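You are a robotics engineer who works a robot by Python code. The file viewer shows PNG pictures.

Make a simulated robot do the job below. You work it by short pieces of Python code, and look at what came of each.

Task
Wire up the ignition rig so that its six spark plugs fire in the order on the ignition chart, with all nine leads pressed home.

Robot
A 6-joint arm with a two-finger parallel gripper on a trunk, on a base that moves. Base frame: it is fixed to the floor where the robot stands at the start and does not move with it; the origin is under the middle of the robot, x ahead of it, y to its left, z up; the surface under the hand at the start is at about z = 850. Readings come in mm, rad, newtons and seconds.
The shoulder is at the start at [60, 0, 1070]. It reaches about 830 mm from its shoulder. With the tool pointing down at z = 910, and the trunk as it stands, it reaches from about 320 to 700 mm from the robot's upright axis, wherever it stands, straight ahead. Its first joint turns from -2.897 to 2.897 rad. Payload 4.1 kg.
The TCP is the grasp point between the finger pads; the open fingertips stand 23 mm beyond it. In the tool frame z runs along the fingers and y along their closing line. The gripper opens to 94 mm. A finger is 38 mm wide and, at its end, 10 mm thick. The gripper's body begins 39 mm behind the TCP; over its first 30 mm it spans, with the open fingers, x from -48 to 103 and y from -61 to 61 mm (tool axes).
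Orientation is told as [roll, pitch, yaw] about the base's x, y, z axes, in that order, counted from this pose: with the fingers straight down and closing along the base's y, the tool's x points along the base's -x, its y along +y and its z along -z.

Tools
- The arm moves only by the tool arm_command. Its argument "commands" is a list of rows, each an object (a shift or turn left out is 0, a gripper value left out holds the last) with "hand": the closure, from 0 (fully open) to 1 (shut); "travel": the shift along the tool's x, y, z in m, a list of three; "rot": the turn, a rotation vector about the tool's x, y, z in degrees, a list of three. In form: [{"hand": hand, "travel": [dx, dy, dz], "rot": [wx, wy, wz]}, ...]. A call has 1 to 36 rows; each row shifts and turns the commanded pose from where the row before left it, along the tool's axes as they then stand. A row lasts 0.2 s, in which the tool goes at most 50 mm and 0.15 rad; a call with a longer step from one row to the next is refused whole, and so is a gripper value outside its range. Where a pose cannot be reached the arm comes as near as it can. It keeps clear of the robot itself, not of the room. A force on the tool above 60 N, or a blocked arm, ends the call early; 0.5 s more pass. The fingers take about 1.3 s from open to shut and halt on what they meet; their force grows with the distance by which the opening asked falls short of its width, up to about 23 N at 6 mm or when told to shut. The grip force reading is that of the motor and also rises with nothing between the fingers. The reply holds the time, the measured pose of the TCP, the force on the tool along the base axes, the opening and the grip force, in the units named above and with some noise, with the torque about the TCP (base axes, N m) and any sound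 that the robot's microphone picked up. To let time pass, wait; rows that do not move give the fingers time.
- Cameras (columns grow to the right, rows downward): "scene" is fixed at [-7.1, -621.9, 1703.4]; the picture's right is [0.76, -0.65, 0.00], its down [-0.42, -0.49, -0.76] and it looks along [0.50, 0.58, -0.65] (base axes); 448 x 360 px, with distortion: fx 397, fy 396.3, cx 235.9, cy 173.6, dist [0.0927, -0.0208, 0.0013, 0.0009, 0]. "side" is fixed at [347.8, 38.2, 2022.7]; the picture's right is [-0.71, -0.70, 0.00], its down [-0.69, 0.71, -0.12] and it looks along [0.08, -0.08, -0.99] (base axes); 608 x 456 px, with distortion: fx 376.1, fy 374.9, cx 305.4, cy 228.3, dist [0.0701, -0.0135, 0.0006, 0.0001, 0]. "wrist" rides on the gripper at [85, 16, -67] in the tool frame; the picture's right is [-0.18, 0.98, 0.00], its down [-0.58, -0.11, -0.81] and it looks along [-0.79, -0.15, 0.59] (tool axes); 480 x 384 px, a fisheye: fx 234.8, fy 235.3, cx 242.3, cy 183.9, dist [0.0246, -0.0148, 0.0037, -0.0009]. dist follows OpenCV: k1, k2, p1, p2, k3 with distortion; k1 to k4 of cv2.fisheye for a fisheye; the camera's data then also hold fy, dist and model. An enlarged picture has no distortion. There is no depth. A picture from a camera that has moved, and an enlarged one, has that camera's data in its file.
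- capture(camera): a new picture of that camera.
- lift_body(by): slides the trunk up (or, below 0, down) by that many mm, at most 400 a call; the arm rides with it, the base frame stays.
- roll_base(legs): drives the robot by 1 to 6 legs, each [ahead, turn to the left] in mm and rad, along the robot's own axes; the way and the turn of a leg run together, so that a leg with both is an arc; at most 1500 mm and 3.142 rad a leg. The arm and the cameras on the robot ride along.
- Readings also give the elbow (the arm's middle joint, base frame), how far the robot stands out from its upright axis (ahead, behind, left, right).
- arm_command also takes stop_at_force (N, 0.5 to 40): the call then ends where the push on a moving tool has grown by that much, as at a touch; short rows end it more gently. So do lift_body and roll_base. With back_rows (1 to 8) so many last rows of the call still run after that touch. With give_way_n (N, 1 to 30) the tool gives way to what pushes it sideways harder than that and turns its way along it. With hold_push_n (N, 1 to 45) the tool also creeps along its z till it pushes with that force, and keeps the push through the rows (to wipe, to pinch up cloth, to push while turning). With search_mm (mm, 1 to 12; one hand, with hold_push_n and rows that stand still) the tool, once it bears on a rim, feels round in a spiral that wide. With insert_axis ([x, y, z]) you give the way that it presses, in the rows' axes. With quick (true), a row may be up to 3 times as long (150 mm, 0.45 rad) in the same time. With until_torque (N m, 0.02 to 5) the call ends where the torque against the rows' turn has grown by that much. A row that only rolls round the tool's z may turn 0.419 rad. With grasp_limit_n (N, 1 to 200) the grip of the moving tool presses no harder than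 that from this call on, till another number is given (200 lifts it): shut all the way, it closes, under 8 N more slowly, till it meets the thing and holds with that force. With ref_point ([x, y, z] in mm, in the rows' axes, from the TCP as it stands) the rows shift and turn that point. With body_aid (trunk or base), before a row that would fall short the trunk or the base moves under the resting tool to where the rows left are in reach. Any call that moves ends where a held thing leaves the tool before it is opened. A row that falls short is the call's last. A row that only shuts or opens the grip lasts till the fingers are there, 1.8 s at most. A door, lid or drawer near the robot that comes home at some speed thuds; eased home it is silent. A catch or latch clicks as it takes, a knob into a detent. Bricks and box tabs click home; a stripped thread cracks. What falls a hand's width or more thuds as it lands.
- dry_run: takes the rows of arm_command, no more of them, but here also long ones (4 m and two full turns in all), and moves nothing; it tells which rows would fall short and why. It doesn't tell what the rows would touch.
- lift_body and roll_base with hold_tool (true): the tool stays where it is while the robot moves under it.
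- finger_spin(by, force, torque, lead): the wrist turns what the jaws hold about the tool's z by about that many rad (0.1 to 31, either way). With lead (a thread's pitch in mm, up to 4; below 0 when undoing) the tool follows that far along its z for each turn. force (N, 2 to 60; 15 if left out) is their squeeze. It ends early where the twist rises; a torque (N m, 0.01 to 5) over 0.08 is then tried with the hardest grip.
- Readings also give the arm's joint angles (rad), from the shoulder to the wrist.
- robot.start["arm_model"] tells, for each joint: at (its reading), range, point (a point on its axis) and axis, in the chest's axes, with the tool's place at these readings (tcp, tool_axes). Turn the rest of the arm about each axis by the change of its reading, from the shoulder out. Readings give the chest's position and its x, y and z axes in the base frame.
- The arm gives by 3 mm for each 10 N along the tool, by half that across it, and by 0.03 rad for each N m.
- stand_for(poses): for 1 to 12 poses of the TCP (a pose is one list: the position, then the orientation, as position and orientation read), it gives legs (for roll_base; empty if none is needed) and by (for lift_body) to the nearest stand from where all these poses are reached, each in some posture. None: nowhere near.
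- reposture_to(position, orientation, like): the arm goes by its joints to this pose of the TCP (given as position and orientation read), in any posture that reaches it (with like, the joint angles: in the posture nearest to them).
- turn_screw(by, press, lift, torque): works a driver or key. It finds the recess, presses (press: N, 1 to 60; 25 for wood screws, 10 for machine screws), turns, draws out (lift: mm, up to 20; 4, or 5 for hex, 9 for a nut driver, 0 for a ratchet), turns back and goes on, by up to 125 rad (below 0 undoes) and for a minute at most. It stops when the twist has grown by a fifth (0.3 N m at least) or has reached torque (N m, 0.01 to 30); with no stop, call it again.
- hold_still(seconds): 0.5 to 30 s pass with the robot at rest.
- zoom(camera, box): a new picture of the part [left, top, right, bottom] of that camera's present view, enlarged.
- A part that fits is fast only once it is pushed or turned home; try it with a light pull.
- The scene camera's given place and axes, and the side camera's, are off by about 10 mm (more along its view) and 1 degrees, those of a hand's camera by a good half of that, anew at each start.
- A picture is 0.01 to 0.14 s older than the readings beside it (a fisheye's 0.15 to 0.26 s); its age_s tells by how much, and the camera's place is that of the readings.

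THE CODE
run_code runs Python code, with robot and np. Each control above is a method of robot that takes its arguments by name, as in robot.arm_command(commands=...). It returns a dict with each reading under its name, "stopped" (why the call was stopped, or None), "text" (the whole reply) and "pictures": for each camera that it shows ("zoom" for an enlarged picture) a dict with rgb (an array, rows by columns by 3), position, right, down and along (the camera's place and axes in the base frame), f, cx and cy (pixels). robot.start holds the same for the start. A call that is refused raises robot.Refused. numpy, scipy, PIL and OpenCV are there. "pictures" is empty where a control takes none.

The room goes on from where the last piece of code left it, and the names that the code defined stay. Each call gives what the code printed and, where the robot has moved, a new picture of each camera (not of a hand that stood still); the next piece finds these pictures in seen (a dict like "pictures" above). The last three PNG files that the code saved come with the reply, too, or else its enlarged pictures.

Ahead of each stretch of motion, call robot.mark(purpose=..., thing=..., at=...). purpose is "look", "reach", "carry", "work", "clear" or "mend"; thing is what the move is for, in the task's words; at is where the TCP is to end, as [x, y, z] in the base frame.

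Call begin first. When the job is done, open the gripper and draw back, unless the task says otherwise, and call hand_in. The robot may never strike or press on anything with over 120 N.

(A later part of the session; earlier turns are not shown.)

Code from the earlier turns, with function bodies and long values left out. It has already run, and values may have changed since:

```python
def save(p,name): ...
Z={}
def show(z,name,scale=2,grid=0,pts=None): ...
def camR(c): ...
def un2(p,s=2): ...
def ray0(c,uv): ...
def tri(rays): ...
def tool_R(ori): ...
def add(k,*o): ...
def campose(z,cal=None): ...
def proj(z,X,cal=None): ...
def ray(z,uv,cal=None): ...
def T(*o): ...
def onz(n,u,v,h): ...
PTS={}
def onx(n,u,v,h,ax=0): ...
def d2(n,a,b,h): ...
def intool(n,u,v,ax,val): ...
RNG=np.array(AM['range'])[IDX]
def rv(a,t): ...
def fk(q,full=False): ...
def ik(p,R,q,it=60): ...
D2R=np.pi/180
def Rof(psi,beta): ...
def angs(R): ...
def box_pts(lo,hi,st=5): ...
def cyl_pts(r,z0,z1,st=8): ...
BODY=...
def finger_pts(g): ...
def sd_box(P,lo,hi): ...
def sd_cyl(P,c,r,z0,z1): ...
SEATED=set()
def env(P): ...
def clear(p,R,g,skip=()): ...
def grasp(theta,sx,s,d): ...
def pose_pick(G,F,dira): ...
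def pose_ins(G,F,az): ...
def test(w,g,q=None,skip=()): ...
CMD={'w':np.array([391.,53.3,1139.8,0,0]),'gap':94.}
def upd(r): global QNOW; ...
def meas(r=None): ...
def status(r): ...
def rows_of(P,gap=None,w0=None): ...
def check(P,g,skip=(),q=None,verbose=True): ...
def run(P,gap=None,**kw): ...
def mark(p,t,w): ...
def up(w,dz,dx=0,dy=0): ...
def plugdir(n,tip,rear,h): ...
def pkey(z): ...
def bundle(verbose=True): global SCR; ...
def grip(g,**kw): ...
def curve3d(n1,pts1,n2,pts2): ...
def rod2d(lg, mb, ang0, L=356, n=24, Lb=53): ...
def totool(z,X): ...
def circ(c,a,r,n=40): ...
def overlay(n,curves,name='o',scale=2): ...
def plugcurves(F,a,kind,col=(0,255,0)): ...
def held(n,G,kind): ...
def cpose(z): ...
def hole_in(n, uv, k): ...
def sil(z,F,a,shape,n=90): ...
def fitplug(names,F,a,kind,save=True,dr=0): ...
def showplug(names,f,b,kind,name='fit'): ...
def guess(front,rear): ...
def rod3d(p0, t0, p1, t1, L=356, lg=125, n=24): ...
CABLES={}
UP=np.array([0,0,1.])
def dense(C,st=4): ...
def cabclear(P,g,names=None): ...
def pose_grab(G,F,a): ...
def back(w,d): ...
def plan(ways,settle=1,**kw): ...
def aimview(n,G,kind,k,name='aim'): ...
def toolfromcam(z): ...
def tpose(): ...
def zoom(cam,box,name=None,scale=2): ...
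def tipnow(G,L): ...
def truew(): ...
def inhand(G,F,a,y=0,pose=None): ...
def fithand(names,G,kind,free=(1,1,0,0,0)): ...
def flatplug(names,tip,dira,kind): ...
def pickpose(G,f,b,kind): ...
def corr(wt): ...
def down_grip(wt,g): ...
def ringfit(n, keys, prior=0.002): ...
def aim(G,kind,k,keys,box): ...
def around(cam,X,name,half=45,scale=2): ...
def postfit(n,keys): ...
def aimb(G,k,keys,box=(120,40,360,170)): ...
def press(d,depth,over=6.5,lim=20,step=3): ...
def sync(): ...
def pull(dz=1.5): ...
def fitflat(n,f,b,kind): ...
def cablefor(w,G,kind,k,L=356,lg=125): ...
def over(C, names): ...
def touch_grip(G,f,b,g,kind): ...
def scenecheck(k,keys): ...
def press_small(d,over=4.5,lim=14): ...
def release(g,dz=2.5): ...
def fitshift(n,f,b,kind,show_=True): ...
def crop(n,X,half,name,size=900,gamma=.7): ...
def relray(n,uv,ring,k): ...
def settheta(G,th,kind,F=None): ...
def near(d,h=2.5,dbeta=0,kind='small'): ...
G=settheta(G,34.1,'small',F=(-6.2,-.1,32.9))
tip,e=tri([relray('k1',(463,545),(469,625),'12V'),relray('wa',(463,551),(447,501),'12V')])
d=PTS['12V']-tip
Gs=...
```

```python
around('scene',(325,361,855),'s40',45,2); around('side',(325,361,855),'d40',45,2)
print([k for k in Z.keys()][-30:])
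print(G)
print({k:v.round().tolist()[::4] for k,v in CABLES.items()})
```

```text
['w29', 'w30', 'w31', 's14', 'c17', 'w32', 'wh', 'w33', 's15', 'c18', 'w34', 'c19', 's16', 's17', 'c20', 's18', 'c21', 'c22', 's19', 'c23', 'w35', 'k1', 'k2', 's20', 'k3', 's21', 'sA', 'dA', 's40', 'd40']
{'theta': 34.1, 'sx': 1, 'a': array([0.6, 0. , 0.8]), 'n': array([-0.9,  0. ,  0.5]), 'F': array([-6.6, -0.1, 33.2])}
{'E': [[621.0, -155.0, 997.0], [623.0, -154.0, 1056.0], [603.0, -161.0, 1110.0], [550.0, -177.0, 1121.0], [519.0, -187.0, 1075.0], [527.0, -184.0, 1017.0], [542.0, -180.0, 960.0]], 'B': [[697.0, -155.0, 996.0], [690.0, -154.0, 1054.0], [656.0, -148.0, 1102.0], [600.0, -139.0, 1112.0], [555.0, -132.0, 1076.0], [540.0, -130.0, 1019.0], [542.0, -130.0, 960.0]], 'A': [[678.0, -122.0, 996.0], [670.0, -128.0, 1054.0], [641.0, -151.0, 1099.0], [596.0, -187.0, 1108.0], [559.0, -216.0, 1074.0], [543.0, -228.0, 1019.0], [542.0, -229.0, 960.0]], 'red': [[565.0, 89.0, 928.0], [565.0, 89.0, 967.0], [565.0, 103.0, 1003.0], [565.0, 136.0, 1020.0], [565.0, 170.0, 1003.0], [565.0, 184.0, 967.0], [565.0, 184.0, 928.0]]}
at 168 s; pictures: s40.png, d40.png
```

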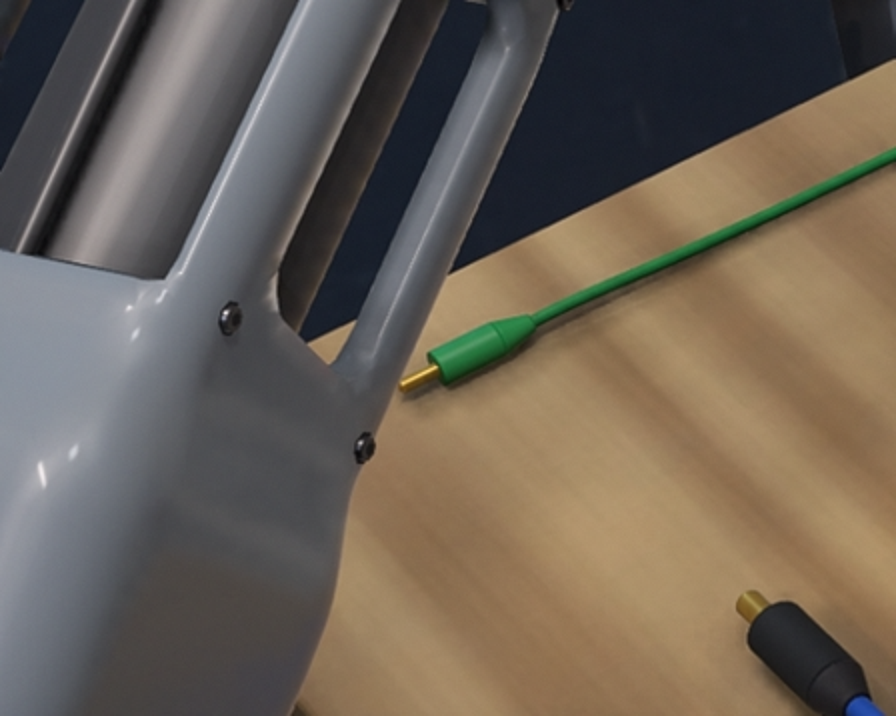

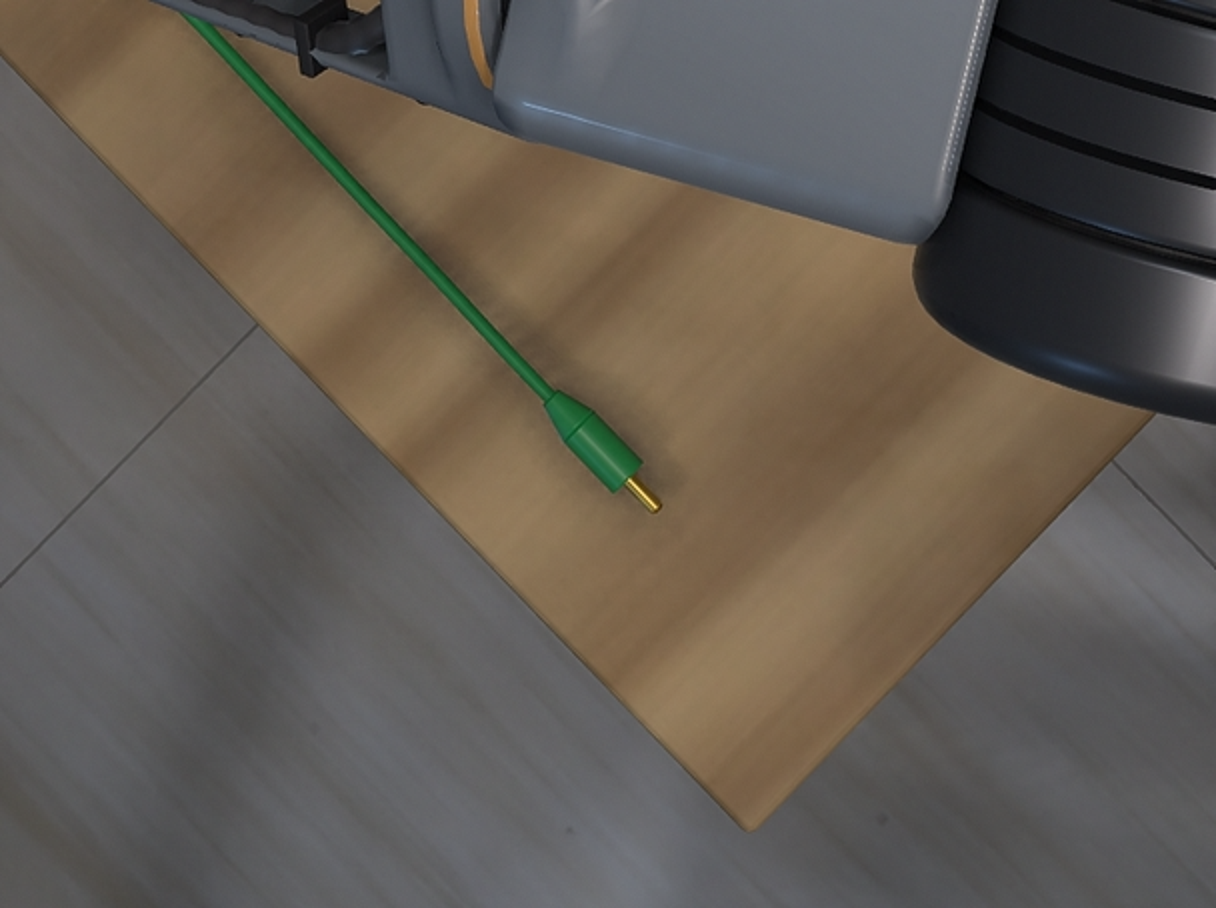

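```python
print(T(('s40',402,386),('d40',657,509)))
f,b=flatplug(['s40','d40'],(309.5,361),183,'small')
Gg=grasp(27,1,13,5.5); Gg['F'][1]=-.3
wg=pickpose(Gg,f,b,'small'); print(wg)
w0=up(CMD['w'],4)
wb=back(w0,45)
ways=[wb,np.array([530,290,1010,-65,10]),np.array([420,350,990,-25,-30]),up(wg,60,10),up(wg,22)]
P=plan(ways,w0=w0); c=check(P,19,skip=('12V',)); cabclear(P,19,['red']); print(P.round())
print(test(wg,19,c['q']))
```

```text
(array([309.7, 361.6, 854.7]), [np.float64(0.13222260170340916), np.float64(0.1322226017033878)])
F [319.9 361.5 854.5] dir 179.6 dip 1.3 moved [-0.2 -0.9 -0.2  0.9 -0.2] score 1.05
[344.8 361.6 876.9  -0.4 -63. ]
rows 24 ikerr 0.000 limit margin [125.  54.  55. 128.   9.  41.] max dq 7 min|q6| 65 qend [-39.  64.  68.  36. 102.  29.] clear [(21.5, 'finger', 'table', 22), (21.5, 'finger', 'table', 23), (33.9, 'finger', 'table', 21)]
red [6, 16, 38, 52, 63, 74, 85, 98, 110, 115, 122, 129, 137, 144, 148, 140, 133, 128, 125, 125, 126, 123, 123, 123]
[[ 564.  217.  936.  -90.   33.]
 [ 564.  230.  958.  -90.   33.]
 [ 560.  252.  982.  -87.   30.]
 [ 553.  263.  994.  -81.   25.]
 [ 547.  272. 1002.  -76.   20.]
 [ 539.  280. 1007.  -71.   16.]
 [ 531.  289. 1010.  -66.   11.]
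 [ 521.  298. 1010.  -61.    6.]
 [ 509.  307. 1008.  -55.    1.]
 [ 495.  317. 1007.  -50.   -4.]
 [ 480.  325. 1004.  -45.   -9.]
 [ 464.  333. 1001.  -40.  -14.]
 [ 449.  340.  998.  -35.  -19.]
 [ 434.  346.  994.  -30.  -24.]
 [ 421.  350.  990.  -25.  -30.]
 [ 409.  353.  986.  -21.  -35.]
 [ 400.  355.  981.  -16.  -41.]
 [ 390.  357.  976.  -12.  -47.]
 [ 381.  359.  969.   -8.  -52.]
 [ 371.  360.  959.   -4.  -58.]
 [ 354.  362.  936.   -0.  -63.]
 [ 347.  362.  911.   -0.  -63.]
 [ 345.  362.  899.   -0.  -63.]
 [ 345.  362.  899.   -0.  -63.]]
([-39, 67, 67, 35, 101, 28], np.float64(0.0), [(-0.5, 'finger', 'table'), (6.8, 'block', 'table'), (19.6, 'body', 'table'), (36.7, 'flange', 'table')])
at 168 s; pictures: fit.png
```

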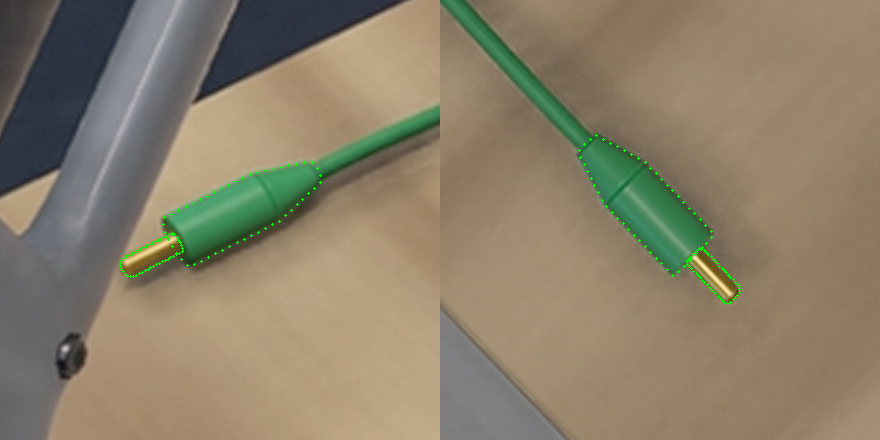

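```python
mark('clear','red lead, 12V plug',back(CMD['w'],45))
release(19,3.6)
w0=CMD['w'].copy(); wb=back(w0,45)
ways=[wb,np.array([530,290,1010,-65,10]),np.array([420,350,990,-25,-30]),up(wg,60,10),up(wg,22)]
P=plan(ways); c=check(P,19,skip=('12V',))
r=run(P[:3],gap=19)
mark('reach','green lead, first plug',wg)
r=run(P[3:],gap=19)
around('scene',PTS['12V']+[0,-45,30],'s41',100,2)
zoom('wrist',[180,60,320,220],'w40',0); f,b=fitflat('w40',f,b,'small')
```

```text
t 168.2 stop None meas [565.6 210.2 925.8 -89.8  33.6] cmd [563.9 209.9 924.9 -90.   33.3] F [2.0, 1.5, -0.6] gap 9.1 gf 23.0 q [-32.  57.  63. -29.  80. 131.]
    joints allow a turn about the tool's z of : [0.698, -5.236]
t 169.0 stop None meas [565.3 210.3 924.9 -90.2  33.5] cmd [563.9 209.9 924.9 -90.   33.3] F [0.2, 0.0, -0.1] gap 19.1 gf 0.1 q [-31.  57.  63. -29.  80. 132.]
    mean force : [1.21, 0.77, 0.1]
    joints allow a turn about the tool's z of : [0.698, -5.236]
rows 24 ikerr 0.000 limit margin [125.  54.  56. 128.   9.  41.] max dq 7 min|q6| 65 qend [-39.  64.  68.  36. 102.  29.] clear [(21.5, 'finger', 'table', 22), (21.5, 'finger', 'table', 23), (34.0, 'finger', 'table', 21)]
t 170.1 stop None meas [561.1 252.6 981.5 -86.6  30.1] cmd [559.7 250.8 981.4 -86.9  30.2] F [0.3, -0.7, -0.3] gap 19.1 gf 0.1 q [-35.  54.  57. -26.  86. 127.]
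    joints allow a turn about the tool's z of : [0.698, -5.236]
t 174.4 stop None meas [346.1 363.4 898.7  -0.5 -62.9] cmd [344.8 361.6 898.9  -0.4 -63. ] F [0.4, -1.3, 0.0] gap 19.1 gf 0.1 q [-39.  64.  67.  36. 102.  30.]
    joints allow a turn about the tool's z of : [2.443, -3.491]
flat F [319.6 362.6 855. ] dir 179.8 moved [-0.3  1.1  0.1]
at 174 s; pictures: scene, wrist, side, s41.png, fit.png
```

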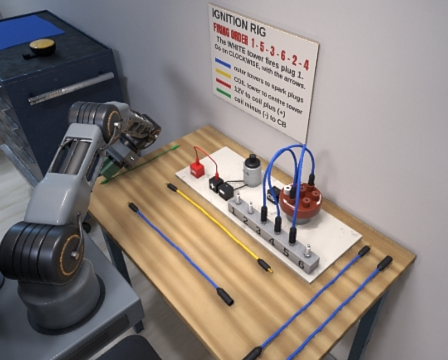

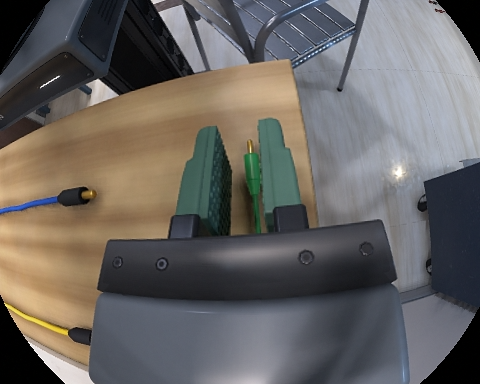

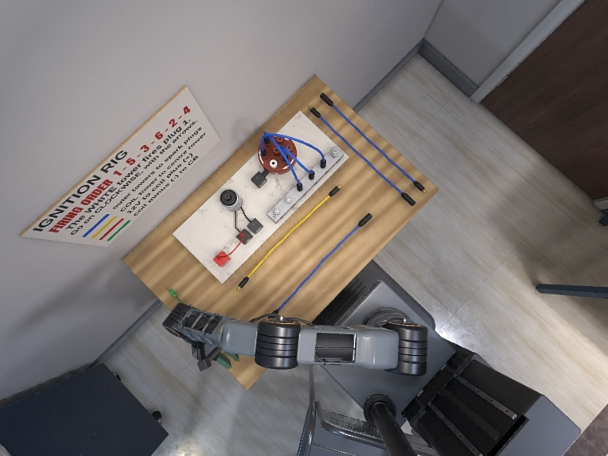

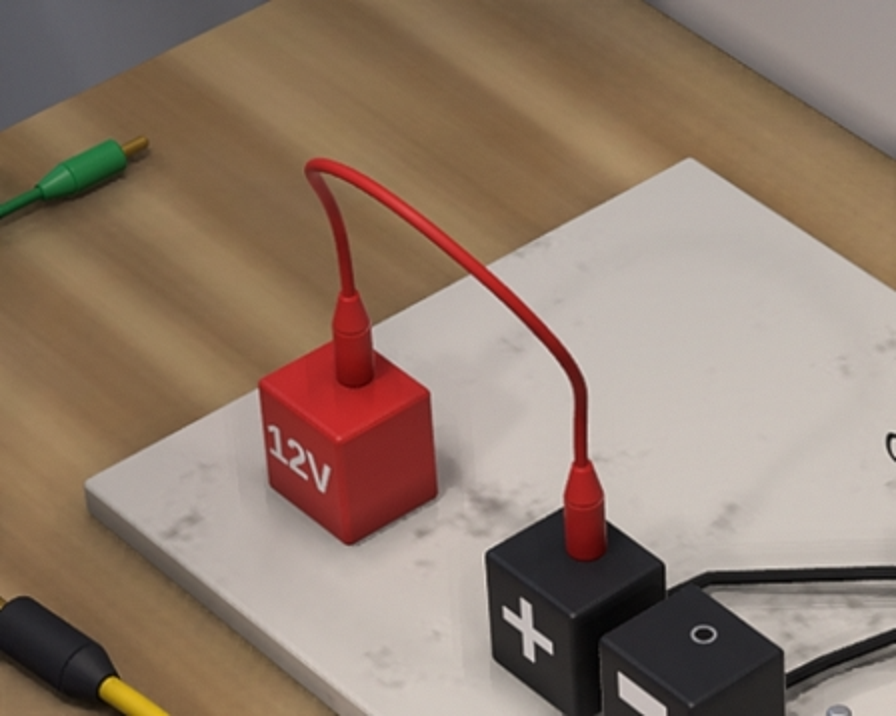

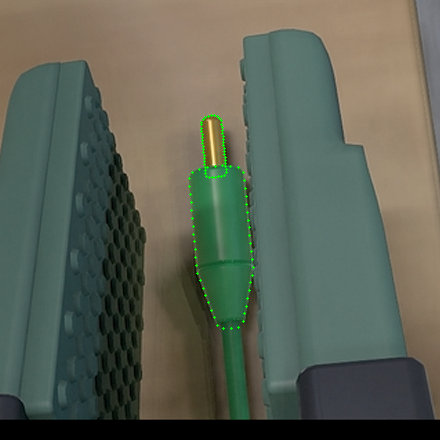

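```python
mark('reach','green lead, first plug',pickpose(Gg,f,b,'small'))
G=touch_grip(Gg,f,b,19,'small')
```

```text
t 175.6 stop None meas [346.4 363.7 885.    0.  -62.8] cmd [344.5 362.6 882.8  -0.2 -63. ] F [0.0, -0.7, 0.8] gap 19.1 gf 0.1 q [-39.  66.  66.  35. 102.  29.]
    joints allow a turn about the tool's z of : [2.443, -3.491]
flat F [319.5 364.3 855. ] dir 179.8 moved [-0.2  1.7 -0. ]
t 177.2 stop stopped in row 6: the force on the tool changed by as much as was asked; the commanded pose now lies on the row's line, as far along as the tool got meas [345.1 364.  877.   -0.1 -62.8] cmd [345.1 364.  877.   -0.1 -62.8] F [-0.4, 0.6, 1.3] gap 18.7 gf 0.2 q [-39.  67.  66.  35. 101.  29.]
    joints allow a turn about the tool's z of : [2.443, -3.491]
    stopped in row 6 : the force on the tool changed by as much as was asked; the commanded pose now lies on the row's line, as far along as the tool got
true [342.2 363.5 877.4   0.  -62.9] aim [344.3 364.5 876.9  -0.2 -63. ]
t 177.9 stop None meas [344.9 364.3 877.    0.2 -62.9] cmd [345.1 364.  877.   -0.1 -62.8] F [-0.8, -0.4, 1.0] gap 9.2 gf 22.9 q [-39.  67.  66.  35. 102.  29.]
    mean force : [-0.26, 0.12, 0.56]
    joints allow a turn about the tool's z of : [2.443, -3.491]
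in hand F [-7.6  0.1 32.4] theta 27.0 moved [0.4 0.6]
s = 13.6
at 178 s; pictures: scene, wrist, side, fit.png, o1.png
```

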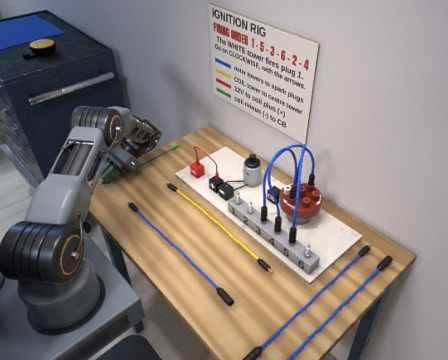

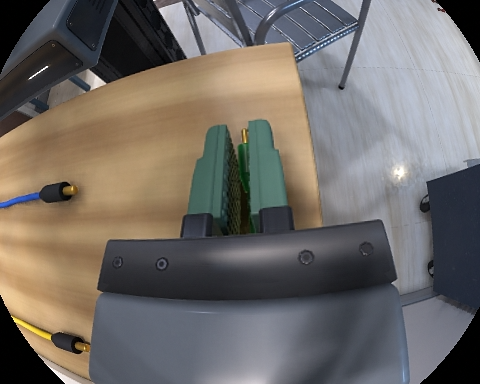

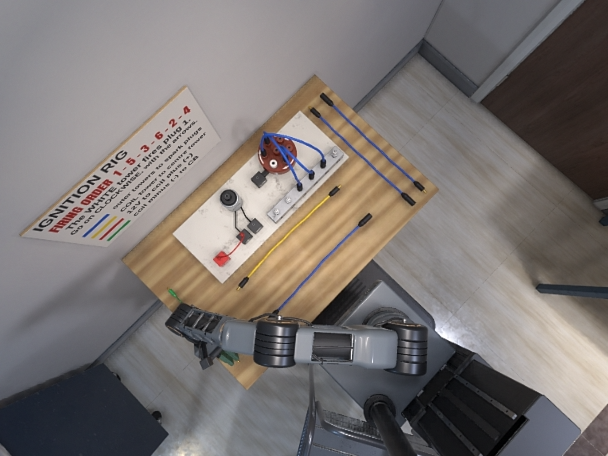

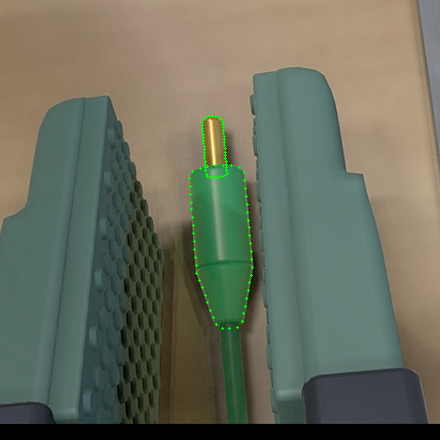

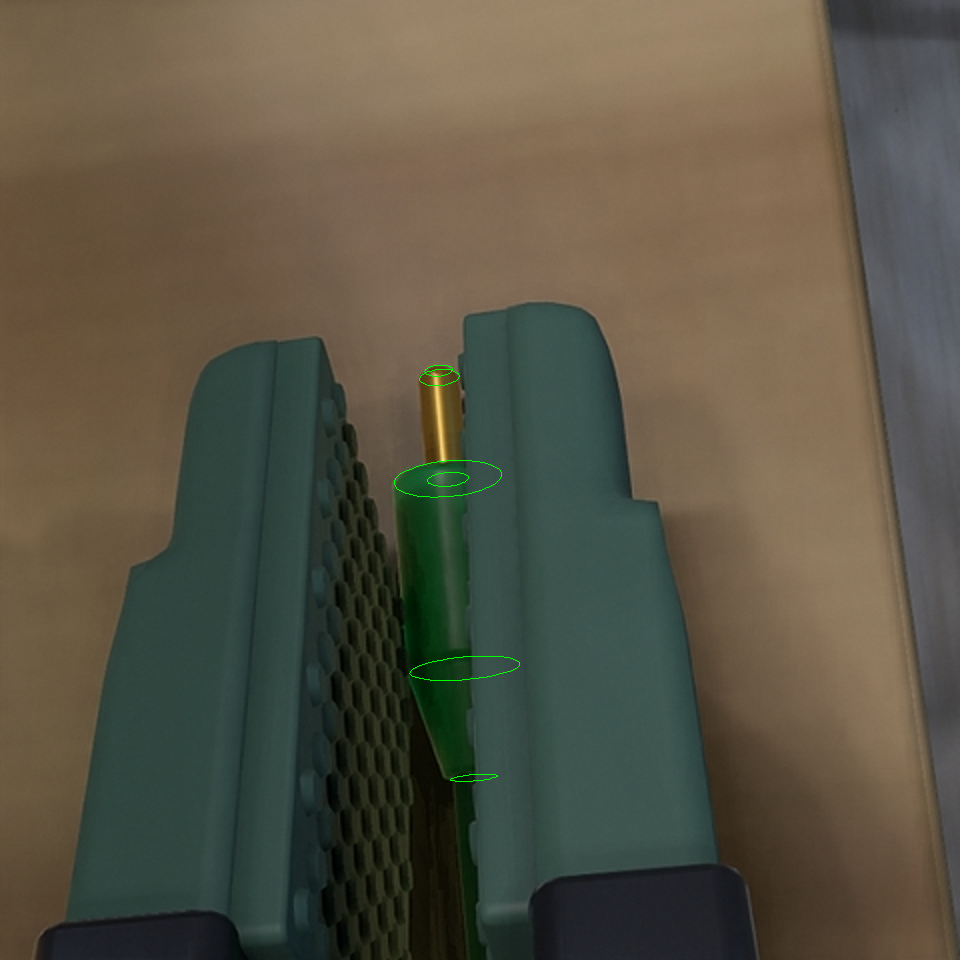

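```python
sync()
G['F'][1]=-0.1
wi=pose_ins(G,PTS['MI']+UP*(10.7+7),283); print(wi)
w0=CMD['w'].copy()
ways=[up(w0,30,3),np.array([375,325,985,14,-45]),np.array([405,220,1055,45,-15]),np.array([400,70,1050,82,12]),np.array([415,5,1005,100,25]),np.array([500,12,1000,103,27]),up(wi,35,-6),wi]
P=plan(ways); c=check(P,9); cabclear(P,9); print(P.round())
for az in (270,276,283,290):
    w=pose_ins(G,PTS['MI'],az); print(az,test(w,19,c['q'],skip=('MI',)))
```

```text
[569.6  23.2 943.2 103.   27. ]
rows 27 ikerr 0.000 limit margin [124.  53.  23. 129.  11.  44.] max dq 16 min|q6| 54 qend [   6.   43.   84.   28.   65. -124.] clear [(12.5, 'finger', 'table', 0), (16.5, 'finger', 'MI', 25), (16.5, 'finger', 'MI', 26)]
E [468, 467, 466, 465, 463, 458, 443, 425, 405, 384, 363, 341, 318, 288, 255, 222, 191, 159, 124, 91, 57, 43, 43, 37, 31, 32, 32]
B [430, 430, 431, 430, 426, 413, 397, 379, 361, 341, 321, 300, 277, 254, 231, 209, 185, 159, 131, 105, 61, 19, -1, 18, 17, 15, 15]
A [452, 450, 451, 453, 453, 452, 445, 432, 417, 398, 380, 361, 340, 320, 299, 271, 240, 208, 173, 137, 104, 86, 74, 56, 46, 44, 44]
red [125, 127, 137, 149, 151, 151, 146, 139, 134, 131, 127, 123, 122, 122, 125, 130, 136, 139, 139, 135, 109, 83, 51, 33, 33, 34, 34]
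[[ 344.  363.  890.    0.  -63.]
 [ 348.  363.  916.    0.  -63.]
 [ 358.  352.  946.    4.  -57.]
 [ 367.  340.  966.    9.  -51.]
 [ 374.  326.  983.   14.  -46.]
 [ 381.  311. 1001.   19.  -40.]
 [ 389.  295. 1017.   24.  -35.]
 [ 395.  277. 1032.   29.  -30.]
 [ 400.  259. 1044.   34.  -24.]
 [ 404.  239. 1052.   40.  -20.]
 [ 405.  219. 1055.   45.  -15.]
 [ 405.  197. 1055.   51.  -10.]
 [ 404.  173. 1054.   57.   -6.]
 [ 403.  148. 1054.   63.   -1.]
 [ 401.  122. 1053.   69.    3.]
 [ 400.   97. 1052.   75.    7.]
 [ 400.   73. 1050.   81.   11.]
 [ 401.   50. 1043.   87.   16.]
 [ 404.   27. 1027.   93.   20.]
 [ 412.    6. 1007.   99.   24.]
 [ 448.    7. 1003.  102.   26.]
 [ 487.   11. 1001.  103.   27.]
 [ 526.   16.  996.  103.   27.]
 [ 561.   23.  981.  103.   27.]
 [ 569.   23.  956.  103.   27.]
 [ 570.   23.  943.  103.   27.]
 [ 570.   23.  943.  103.   27.]]
270 ([6, 41, 91, 33, 56, -117], np.float64(0.0), [(-2.8, 'cam', 'P3'), (-2.3, 'cam', 'P2'), (10.3, 'body', 'P1'), (17.2, 'finger', 'rail')])
276 ([6, 43, 88, 31, 60, -121], np.float64(0.0), [(-0.7, 'cam', 'P2'), (1.2, 'cam', 'P3'), (9.1, 'body', 'P1'), (15.6, 'finger', 'rail')])
283 ([6, 45, 84, 29, 64, -125], np.float64(0.0), [(8.7, 'body', 'P1'), (13.5, 'cam', 'P2'), (14.1, 'finger', 'rail'), (15.2, 'cam', 'cap')])
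290 ([5, 47, 81, 26, 67, -129], np.float64(0.0), [(5.6, 'cam', 'cap'), (8.7, 'body', 'P1'), (10.3, 'cam', 'W'), (13.0, 'finger', 'rail')])
at 178 s; pictures: none, as the robot has not moved
```

```python
ways=[up(w0,30,3),np.array([375,325,985,14,-45]),np.array([405,220,1055,45,-15]),np.array([400,90,1050,80,10]),np.array([415,30,1005,98,22]),np.array([500,36,1000,103,25]),np.array([562,34,985,103,27]),up(wi,15),wi]
P=plan(ways); c=check(P,9); cabclear(P,9); print(P.round())
```

```text
rows 27 ikerr 0.000 limit margin [124.  53.  23. 129.  11.  48.] max dq 16 min|q6| 53 qend [   6.   43.   84.   28.   65. -124.] clear [(12.4, 'finger', 'table', 0), (16.5, 'finger', 'MI', 25), (16.5, 'finger', 'MI', 26)]
E [468, 467, 466, 465, 463, 458, 445, 426, 406, 386, 366, 346, 324, 298, 266, 235, 206, 172, 136, 104, 77, 68, 64, 41, 31, 32, 32]
B [430, 430, 431, 430, 427, 414, 398, 380, 362, 343, 324, 304, 283, 262, 241, 221, 196, 167, 136, 105, 59, 23, 8, 24, 17, 15, 15]
A [452, 451, 451, 452, 453, 452, 446, 433, 418, 400, 382, 364, 346, 327, 308, 283, 254, 222, 185, 152, 124, 108, 89, 61, 46, 44, 44]
red [125, 127, 137, 148, 151, 151, 146, 140, 135, 131, 127, 124, 123, 123, 124, 127, 132, 131, 127, 119, 87, 64, 32, 25, 33, 34, 34]
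[[ 344.  363.  890.    0.  -63.]
 [ 348.  363.  915.    0.  -63.]
 [ 358.  352.  946.    4.  -57.]
 [ 366.  340.  965.    9.  -51.]
 [ 374.  327.  983.   13.  -46.]
 [ 381.  312. 1000.   18.  -40.]
 [ 388.  296. 1016.   23.  -35.]
 [ 394.  278. 1031.   28.  -30.]
 [ 400.  260. 1043.   34.  -25.]
 [ 403.  241. 1051.   39.  -20.]
 [ 405.  221. 1055.   45.  -15.]
 [ 405.  201. 1055.   50.  -11.]
 [ 404.  179. 1054.   56.   -6.]
 [ 403.  156. 1054.   62.   -2.]
 [ 401.  134. 1053.   68.    2.]
 [ 400.  111. 1052.   74.    6.]
 [ 400.   90. 1050.   80.   10.]
 [ 402.   67. 1040.   86.   14.]
 [ 406.   45. 1022.   92.   18.]
 [ 416.   30. 1005.   98.   22.]
 [ 455.   33. 1002.  102.   24.]
 [ 493.   36. 1001.  103.   25.]
 [ 532.   36.  996.  103.   26.]
 [ 565.   32.  980.  103.   27.]
 [ 570.   23.  956.  103.   27.]
 [ 570.   23.  943.  103.   27.]
 [ 570.   23.  943.  103.   27.]]
at 178 s; pictures: none, as the robot has not moved
```

```python
mark('carry','green lead, plug to coil minus',wi)
r=run(P[:20])
around('scene',(420,90,900),'s42',190,2)
```

```text
t 182.4 stop None meas [ 415.9   30.9 1007.1   98.3   22.1] cmd [ 416.3   30.  1004.6   98.3   22.2] F [-0.3, 0.2, 0.0] gap 9.2 gf 23.0 q [   6.   11.  122.   26.   56. -120.]
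    joints allow a turn about the tool's z of : [5.061, -0.873]
at 182 s; pictures: scene, wrist, side, s42.png
```

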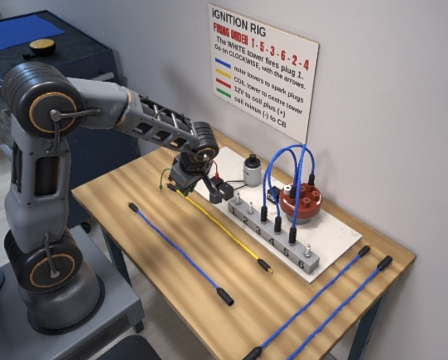

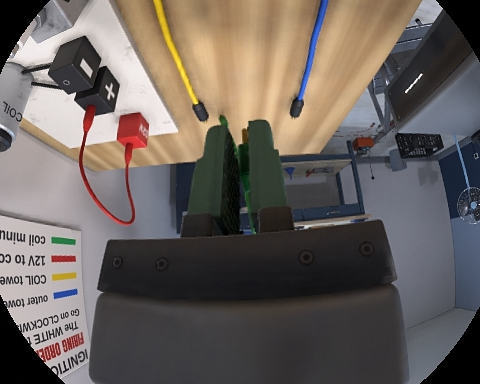

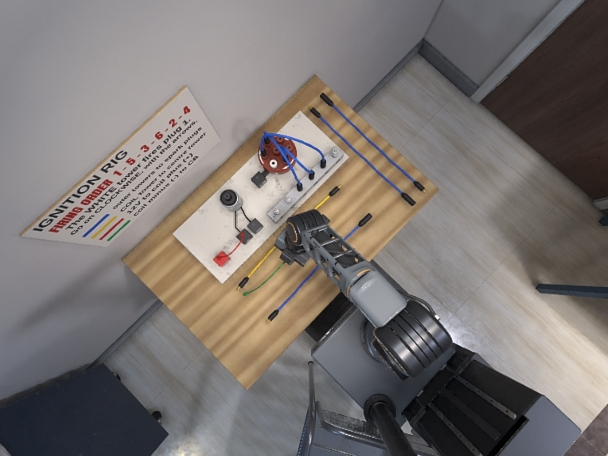

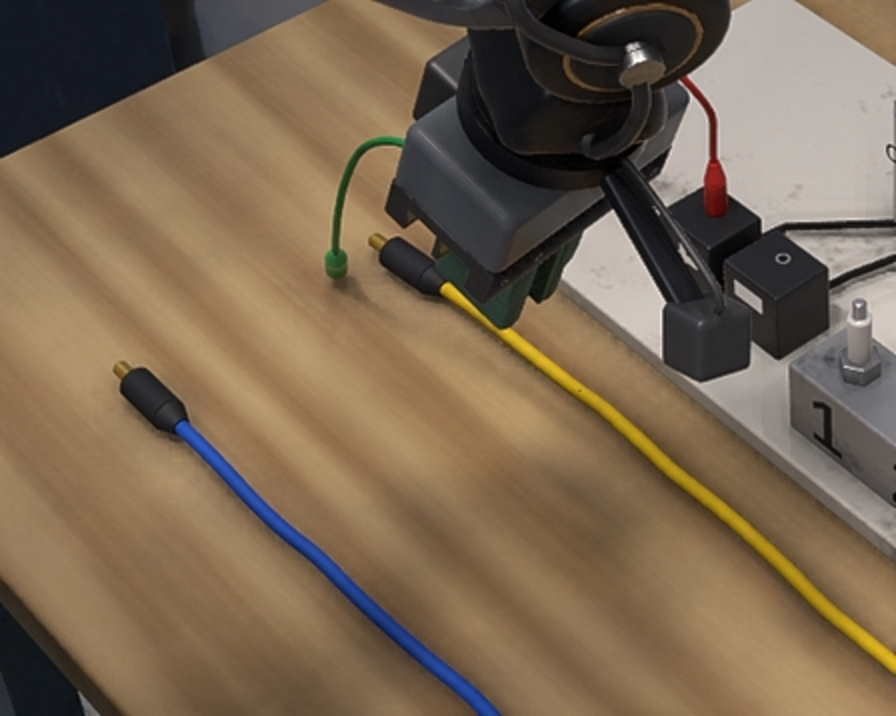

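```python
around('side',(440,170,890),'d42',90,1.5); around('scene',(440,200,880),'s43',70,2); zoom('wrist',[180,90,270,162],'w42',2)
```

```text
at 182 s; pictures: d42.png, s43.png, w42.png
```

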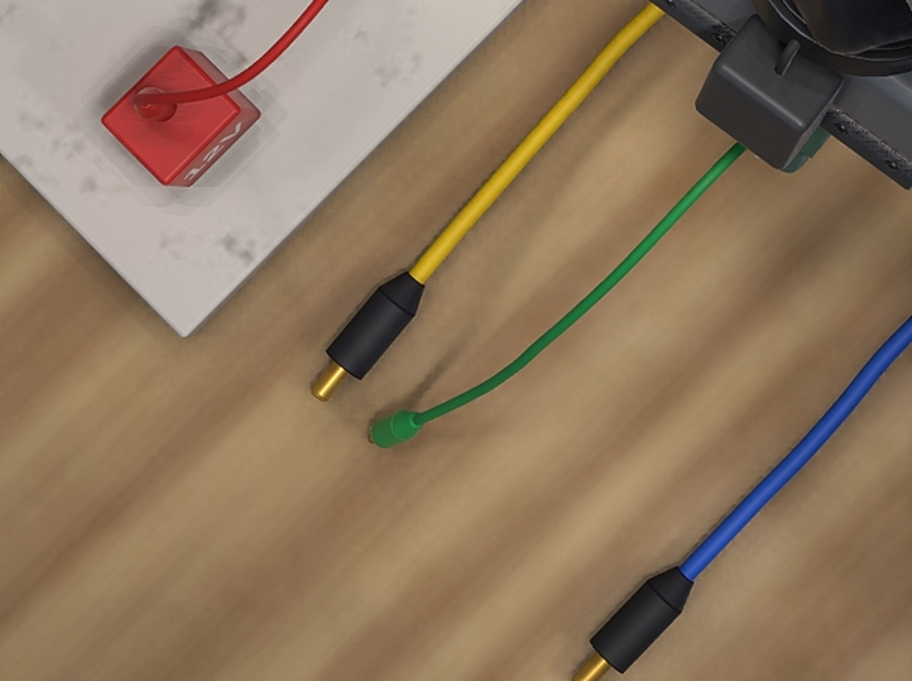

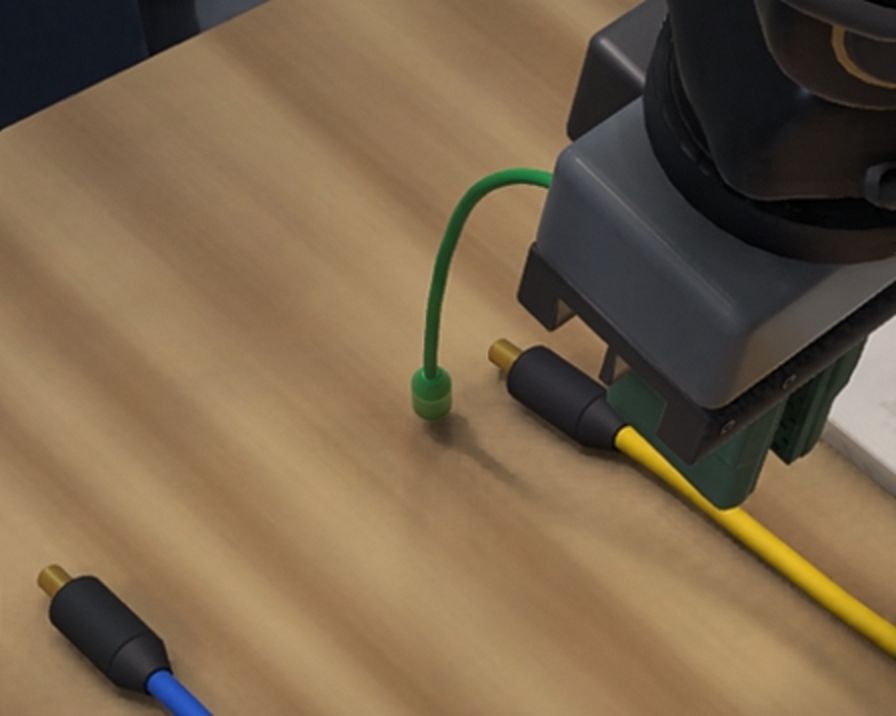

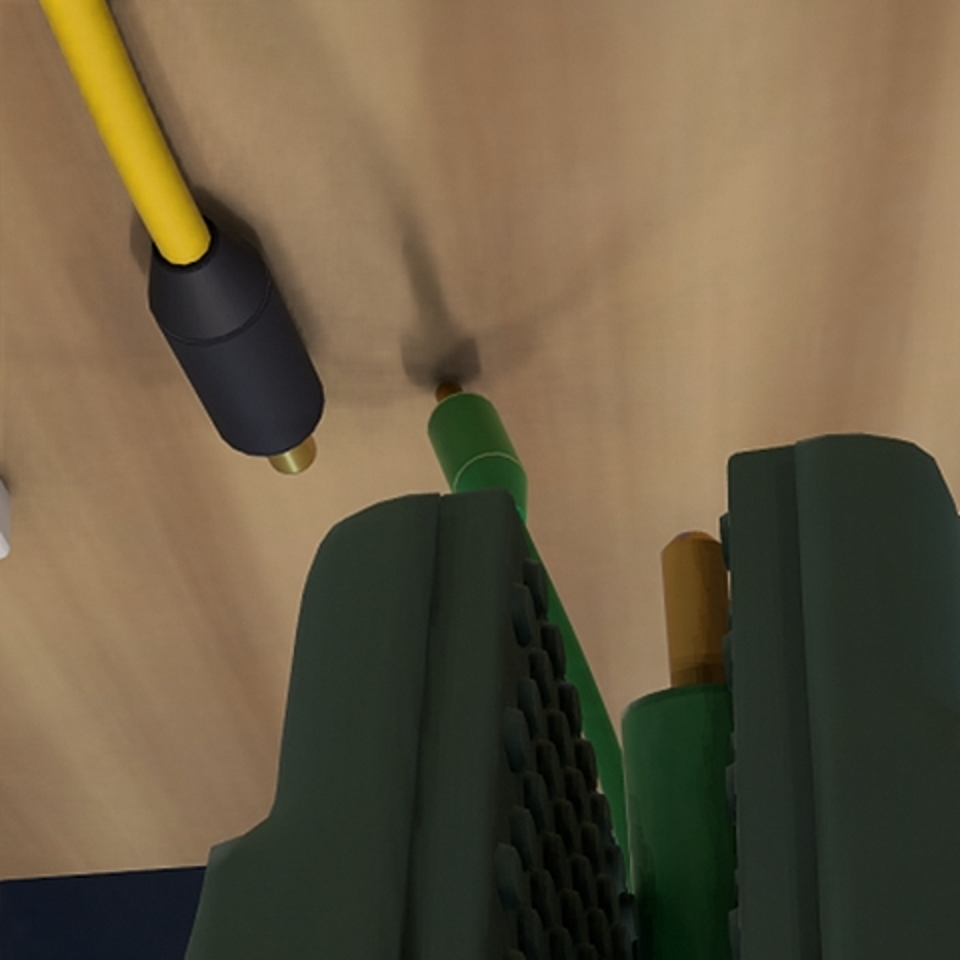

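```python
print(RNG*180/np.pi)
for az in (283,290,297,304,311,318,325,332):
    for dz in (0,18):
        w=pose_ins(G,PTS['MI']+UP*dz,az); print(az,dz,test(w,19,c['q'],skip=('MI',)))
    cabclear([w],19)
```

```text
[[-164.  164.]
 [ -84.  118.]
 [   2.  147.]
 [-164.  164.]
 [-115.  115.]
 [-172.  172.]]
283 0 ([6, 45, 84, 29, 64, -125], np.float64(0.0), [(8.7, 'body', 'P1'), (13.5, 'cam', 'P2'), (14.1, 'finger', 'rail'), (15.2, 'cam', 'cap')])
283 18 ([6, 43, 84, 28, 65, -124], np.float64(0.0), [(21.4, 'cam', 'P2'), (21.6, 'cam', 'P3'), (22.1, 'cam', 'cap'), (22.4, 'finger', 'rail')])
E [32]
B [15]
A [44]
red [34]
290 0 ([5, 47, 81, 26, 67, -129], np.float64(0.0), [(5.6, 'cam', 'cap'), (8.7, 'body', 'P1'), (10.3, 'cam', 'W'), (13.0, 'finger', 'rail')])
290 18 ([5, 45, 80, 26, 69, -128], np.float64(0.0), [(15.0, 'cam', 'cap'), (16.2, 'cam', 'W'), (21.4, 'finger', 'rail'), (25.1, 'cam', 'E')])
E [30]
B [21]
A [40]
red [32]
297 0 ([5, 49, 77, 24, 71, -133], np.float64(0.0), [(3.0, 'cam', 'cap'), (3.2, 'cam', 'W'), (8.6, 'body', 'coil'), (9.4, 'body', 'P1')])
297 18 ([5, 47, 77, 24, 73, -132], np.float64(0.0), [(11.3, 'cam', 'W'), (13.4, 'cam', 'cap'), (20.7, 'finger', 'rail'), (21.2, 'body', 'coil')])
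E [28]
B [28]
A [35]
red [30]
304 0 ([4, 50, 74, 22, 75, -137], np.float64(0.0), [(0.6, 'cam', 'cap'), (1.0, 'body', 'coil'), (1.6, 'cam', 'W'), (13.8, 'finger', 'rail')])
304 18 ([4, 49, 73, 22, 76, -137], np.float64(0.0), [(9.3, 'cam', 'W'), (12.7, 'cam', 'cap'), (17.7, 'body', 'COIL'), (18.9, 'body', 'coil')])
E [37]
B [36]
A [25]
red [28]
311 0 ([3, 52, 70, 19, 78, -142], np.float64(0.0), [(0.9, 'body', 'coil'), (1.5, 'cam', 'cap'), (9.4, 'body', 'COIL'), (10.3, 'cam', 'W')])
311 18 ([3, 50, 70, 19, 80, -141], np.float64(0.0), [(10.0, 'body', 'COIL'), (12.8, 'cam', 'cap'), (14.3, 'cam', 'W'), (18.7, 'cam', 'A')])
E [54]
B [46]
A [24]
red [26]
318 0 ([2, 54, 67, 17, 81, -146], np.float64(0.0), [(0.9, 'body', 'coil'), (1.9, 'body', 'COIL'), (9.9, 'cam', 'cap'), (16.6, 'finger', 'PL')])
318 18 ([2, 52, 67, 17, 83, -146], np.float64(0.0), [(6.6, 'body', 'COIL'), (17.4, 'cam', 'cap'), (18.9, 'body', 'coil'), (19.4, 'cam', 'A')])
E [70]
B [56]
A [24]
red [24]
325 0 ([1, 55, 64, 15, 84, -151], np.float64(0.0), [(0.9, 'body', 'coil'), (2.4, 'body', 'COIL'), (13.5, 'finger', 'coil'), (15.9, 'finger', 'PL')])
325 18 ([1, 54, 64, 15, 85, -150], np.float64(0.0), [(9.6, 'body', 'COIL'), (18.9, 'body', 'coil'), (19.8, 'finger', 'coil'), (21.7, 'finger', 'PL')])
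E [82]
B [67]
A [39]
red [22]
332 0 ([0, 57, 62, 12, 86, -156], np.float64(0.0), [(0.9, 'body', 'coil'), (6.2, 'body', 'COIL'), (11.7, 'finger', 'coil'), (15.1, 'finger', 'PL')])
332 18 ([0, 55, 61, 12, 88, -155], np.float64(0.0), [(14.3, 'body', 'COIL'), (18.9, 'body', 'coil'), (19.1, 'finger', 'coil'), (20.7, 'finger', 'PL')])
E [93]
B [78]
A [58]
red [21]
at 182 s; pictures: none, as the robot has not moved
```

```python
ways=[np.array([450,12,1035,120,27]),np.array([485,-8,1028,145,27]),np.array([505,2,985,143,27])]
P=plan(ways,settle=0); c=check(P,9); cabclear(P,9); print(P.round())
if c['ok'] and c['clear']>10:
    r=run(P)
    around('side',(420,90,890),'d43',150,1.5); around('scene',(420,90,900),'s44',150,2)
```

```text
rows 10 ikerr 0.000 limit margin [156.  82.  27. 138.  32.  17.] max dq 6 min|q6| 58 qend [   5.   36.   88.   14.   79. -154.] clear [(41.1, 'finger', 'P1', 9), (48.5, 'finger', 'P1', 8), (60.3, 'cam', 'E', 7)]
E [96, 81, 65, 52, 48, 56, 53, 38, 38, 38]
B [96, 79, 53, 29, 13, 3, 8, 29, 41, 36]
A [144, 129, 110, 95, 84, 75, 69, 58, 57, 56]
red [118, 119, 120, 117, 113, 110, 105, 92, 74, 65]
[[ 420.   28. 1010.  101.   23.]
 [ 427.   24. 1019.  105.   24.]
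 [ 438.   19. 1030.  112.   26.]
 [ 449.   13. 1035.  119.   27.]
 [ 457.    7. 1035.  126.   27.]
 [ 465.    1. 1034.  133.   27.]
 [ 473.   -4. 1032.  140.   27.]
 [ 492.   -6. 1019.  145.   27.]
 [ 501.   -1.  996.  144.   27.]
 [ 505.    2.  985.  143.   27.]]
t 184.9 stop None meas [507.5   3.1 987.  143.1  26.9] cmd [505.   2. 985. 143.  27.] F [0.8, -0.9, 0.6] gap 9.2 gf 23.4 q [   5.   36.   88.   14.   80. -153.]
    joints allow a turn about the tool's z of : [5.585, -0.349]
at 185 s; pictures: scene, wrist, side, d43.png, s44.png
```

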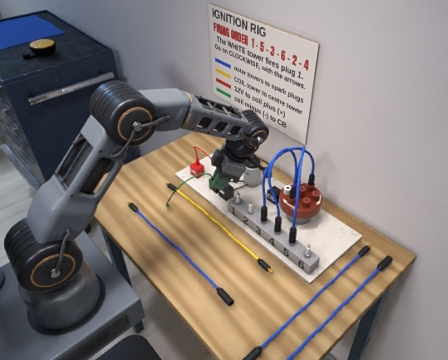

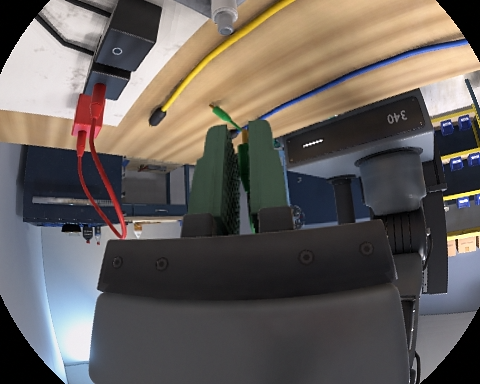

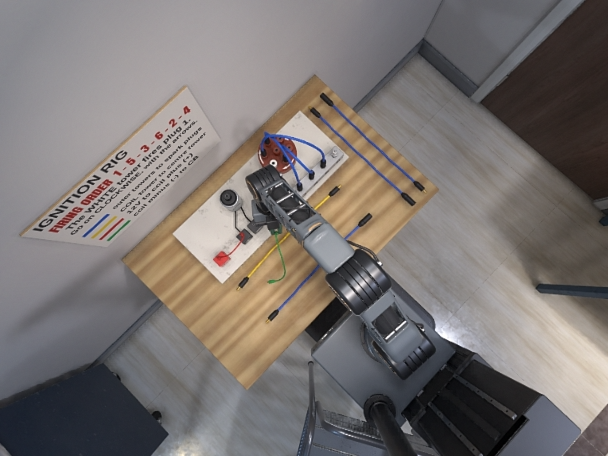

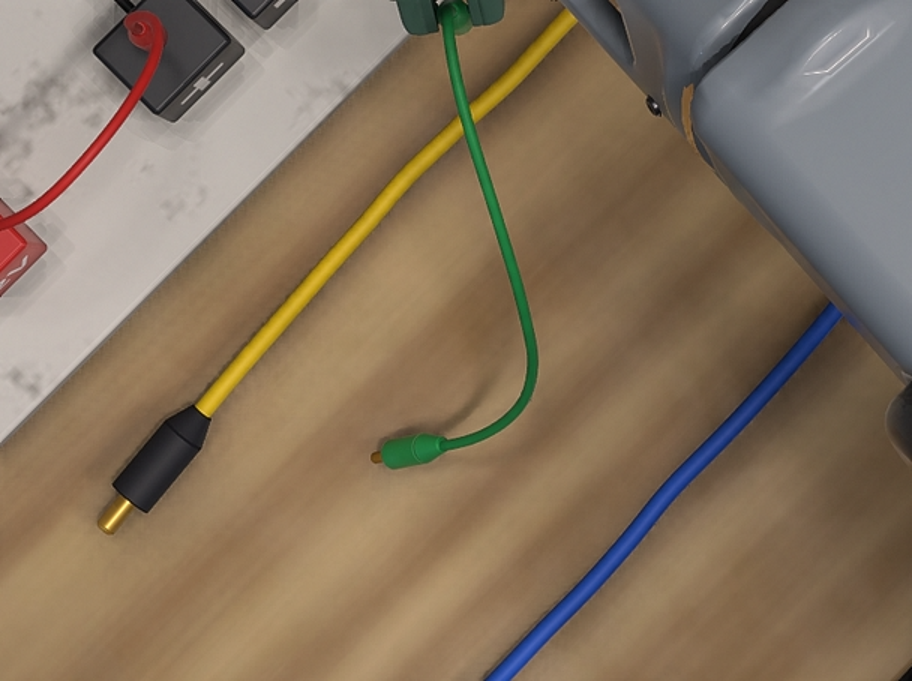

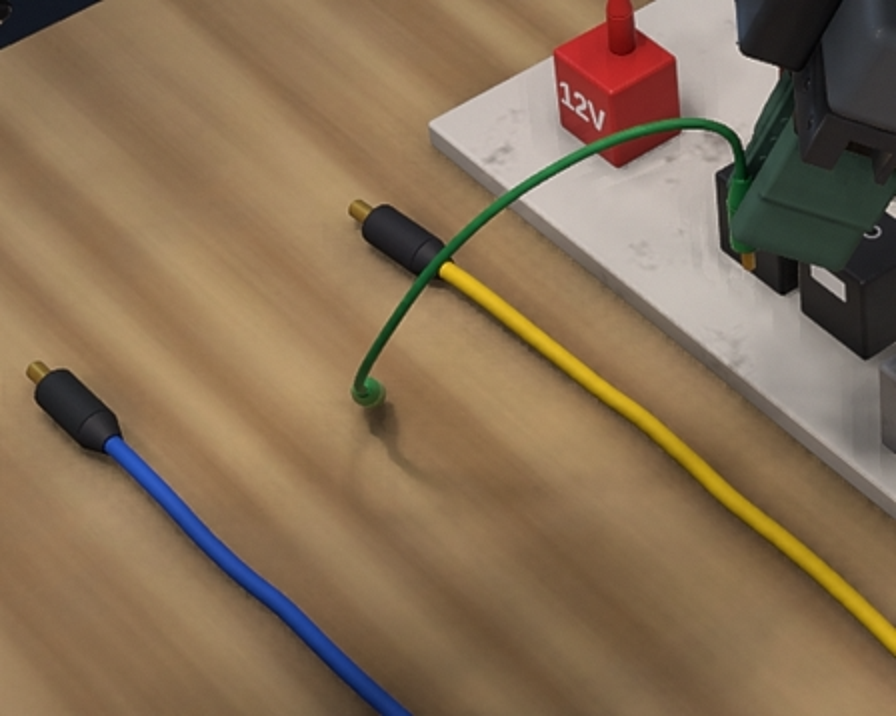

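```python
print(onz('d43',374*2/1.5,458*2/1.5,852), T(('d43',445*2/1.5,444*2/1.5),('s44',361,393)))
print({k:(v.min(0).round(),v.max(0).round()) for k,v in BODY.items()})
G2=grasp(27,1,13,5.5)
for phi,dist,dira,dip in [(145,205,145,20),(145,190,145,35),(145,185,120,40),(140,205,140,20),(150,205,150,20),(145,185,90,45),(145,185,60,50)]:
    a=np.array([np.cos(dira*D2R)*np.cos(dip*D2R),np.sin(dira*D2R)*np.cos(dip*D2R),-np.sin(dip*D2R)])
    tip=np.array([565+dist*np.cos(phi*D2R),44+dist*np.sin(phi*D2R),852]); w=pose_grab(G2,tip-a*10.7,a)
    print(phi,dist,dira,dip,w.round(),test(w,19,np.radians([-20,40,100,20,100,0])), 'wrist',back(w,200)[:3].round()); cabclear([w],19,['red'])
```

```text
[416.5 139.5 852. ] (array([400.6, 117.8, 878.9]), [np.float64(0.9381115581483669), np.float64(0.9381115581482558)])
{'body': (array([ -28.,  -52., -102.]), array([ 28.,  52., -39.])), 'block': (array([-48., -16., -85.]), array([-28.,  16., -50.])), 'flange': (array([ -42.,  -42., -160.]), array([  42.,   42., -104.])), 'cam': (array([  30.,    2., -108.]), array([116.,  32., -56.])), 'wrist': (array([ -60.,  -60., -242.]), array([  60.,   60., -123.]))}
145 205 145 20 [418. 147. 885. -35. -43.] ([-10, 44, 102, 31, 71, 25], np.float64(0.0), [(4.9, 'finger', 'table'), (38.5, 'block', 'board'), (38.5, 'block', 'table'), (40.2, 'wrist', 'PL')]) wrist [ 530.   68. 1031.]
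red [0]
145 190 145 35 [423. 143. 890. -35. -28.] ([-13, 37, 108, 24, 58, 31], np.float64(0.0), [(11.1, 'finger', 'table'), (56.1, 'body', 'board'), (56.4, 'body', '12V'), (57.2, 'block', 'board')]) wrist [ 500.   90. 1067.]
red [20]
145 185 120 40 [420. 139. 892. -60. -23.] ([-11, 31, 117, 32, 45, 46], np.float64(0.0), [(13.0, 'finger', 'table'), (61.6, 'body', 'board'), (64.9, 'body', 'PL'), (65.5, 'finger', 'board')]) wrist [ 459.   71. 1076.]
red [60]
140 205 140 20 [428. 159. 885. -40. -43.] ([-10, 44, 101, 34, 70, 28], np.float64(0.0), [(4.9, 'finger', 'table'), (34.2, 'block', 'board'), (36.4, 'body', 'board'), (36.6, 'body', '12V')]) wrist [ 532.   71. 1031.]
red [-1]
150 205 150 20 [410. 134. 885. -30. -43.] ([-9, 43, 102, 27, 72, 22], np.float64(0.0), [(4.9, 'finger', 'table'), (38.5, 'block', 'table'), (41.8, 'wrist', 'PL'), (43.0, 'block', 'board')]) wrist [ 528.   65. 1031.]
red [-1]
145 185 90 45 [413. 140. 893. -90. -18.] ([-14, 25, 125, 37, 30, 72], np.float64(0.0), [(14.9, 'finger', 'table'), (71.1, 'body', 'table'), (75.3, 'block', 'table'), (75.6, 'body', 'board')]) wrist [ 413.   79. 1083.]
red [95]
145 185 60 50 [ 410.  145.  893. -120.  -13.] ([-19, 23, 128, 25, 21, 116], np.float64(0.0), [(16.6, 'finger', 'table'), (72.5, 'finger', 'board'), (75.0, 'body', 'table'), (81.2, 'block', 'table')]) wrist [ 388.  106. 1088.]
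red [81]
at 185 s; pictures: none, as the robot has not moved
```

```python
ways=[np.array([545,20,978,130,27]),np.array([568,24,962,107,27]),wi]
P=plan(ways); c=check(P,9); cabclear(P,9)
if c['ok'] and c['clear']>10:
    r=run(P)
    d=aim(G,'small','MI',[],[195,70,285,155])
    around('scene',PTS['MI']+[-40,30,10],'s45',110,2); around('side',(450,110,890),'d44',150,1.5)
```

```text
rows 9 ikerr 0.000 limit margin [158.  75.  60. 136.  35.  21.] max dq 6 min|q6| 65 qend [   6.   43.   84.   28.   65. -124.] clear [(16.5, 'finger', 'MI', 7), (16.5, 'finger', 'MI', 8), (26.5, 'cam', 'P3', 6)]
E [37, 36, 33, 29, 30, 30, 30, 32, 32]
B [36, 38, 36, 31, 27, 23, 18, 15, 15]
A [52, 45, 39, 40, 47, 48, 45, 44, 44]
red [59, 49, 42, 34, 31, 31, 32, 34, 34]
t 187.5 stop None meas [569.6  24.3 944.8 103.   26.9] cmd [569.6  23.2 943.2 103.   27. ] F [0.3, -0.6, 0.2] gap 9.2 gf 23.2 q [   6.   43.   84.   28.   65. -123.]
    joints allow a turn about the tool's z of : [5.061, -0.873]
ring shift [ 1.1  0.9 -0.4] [1.1]
offset [ 0.8 -0.  -7.4] tilt [ 0.1 -0.1]
at 188 s; pictures: scene, wrist, side, aim.png, s45.png, d44.png
```

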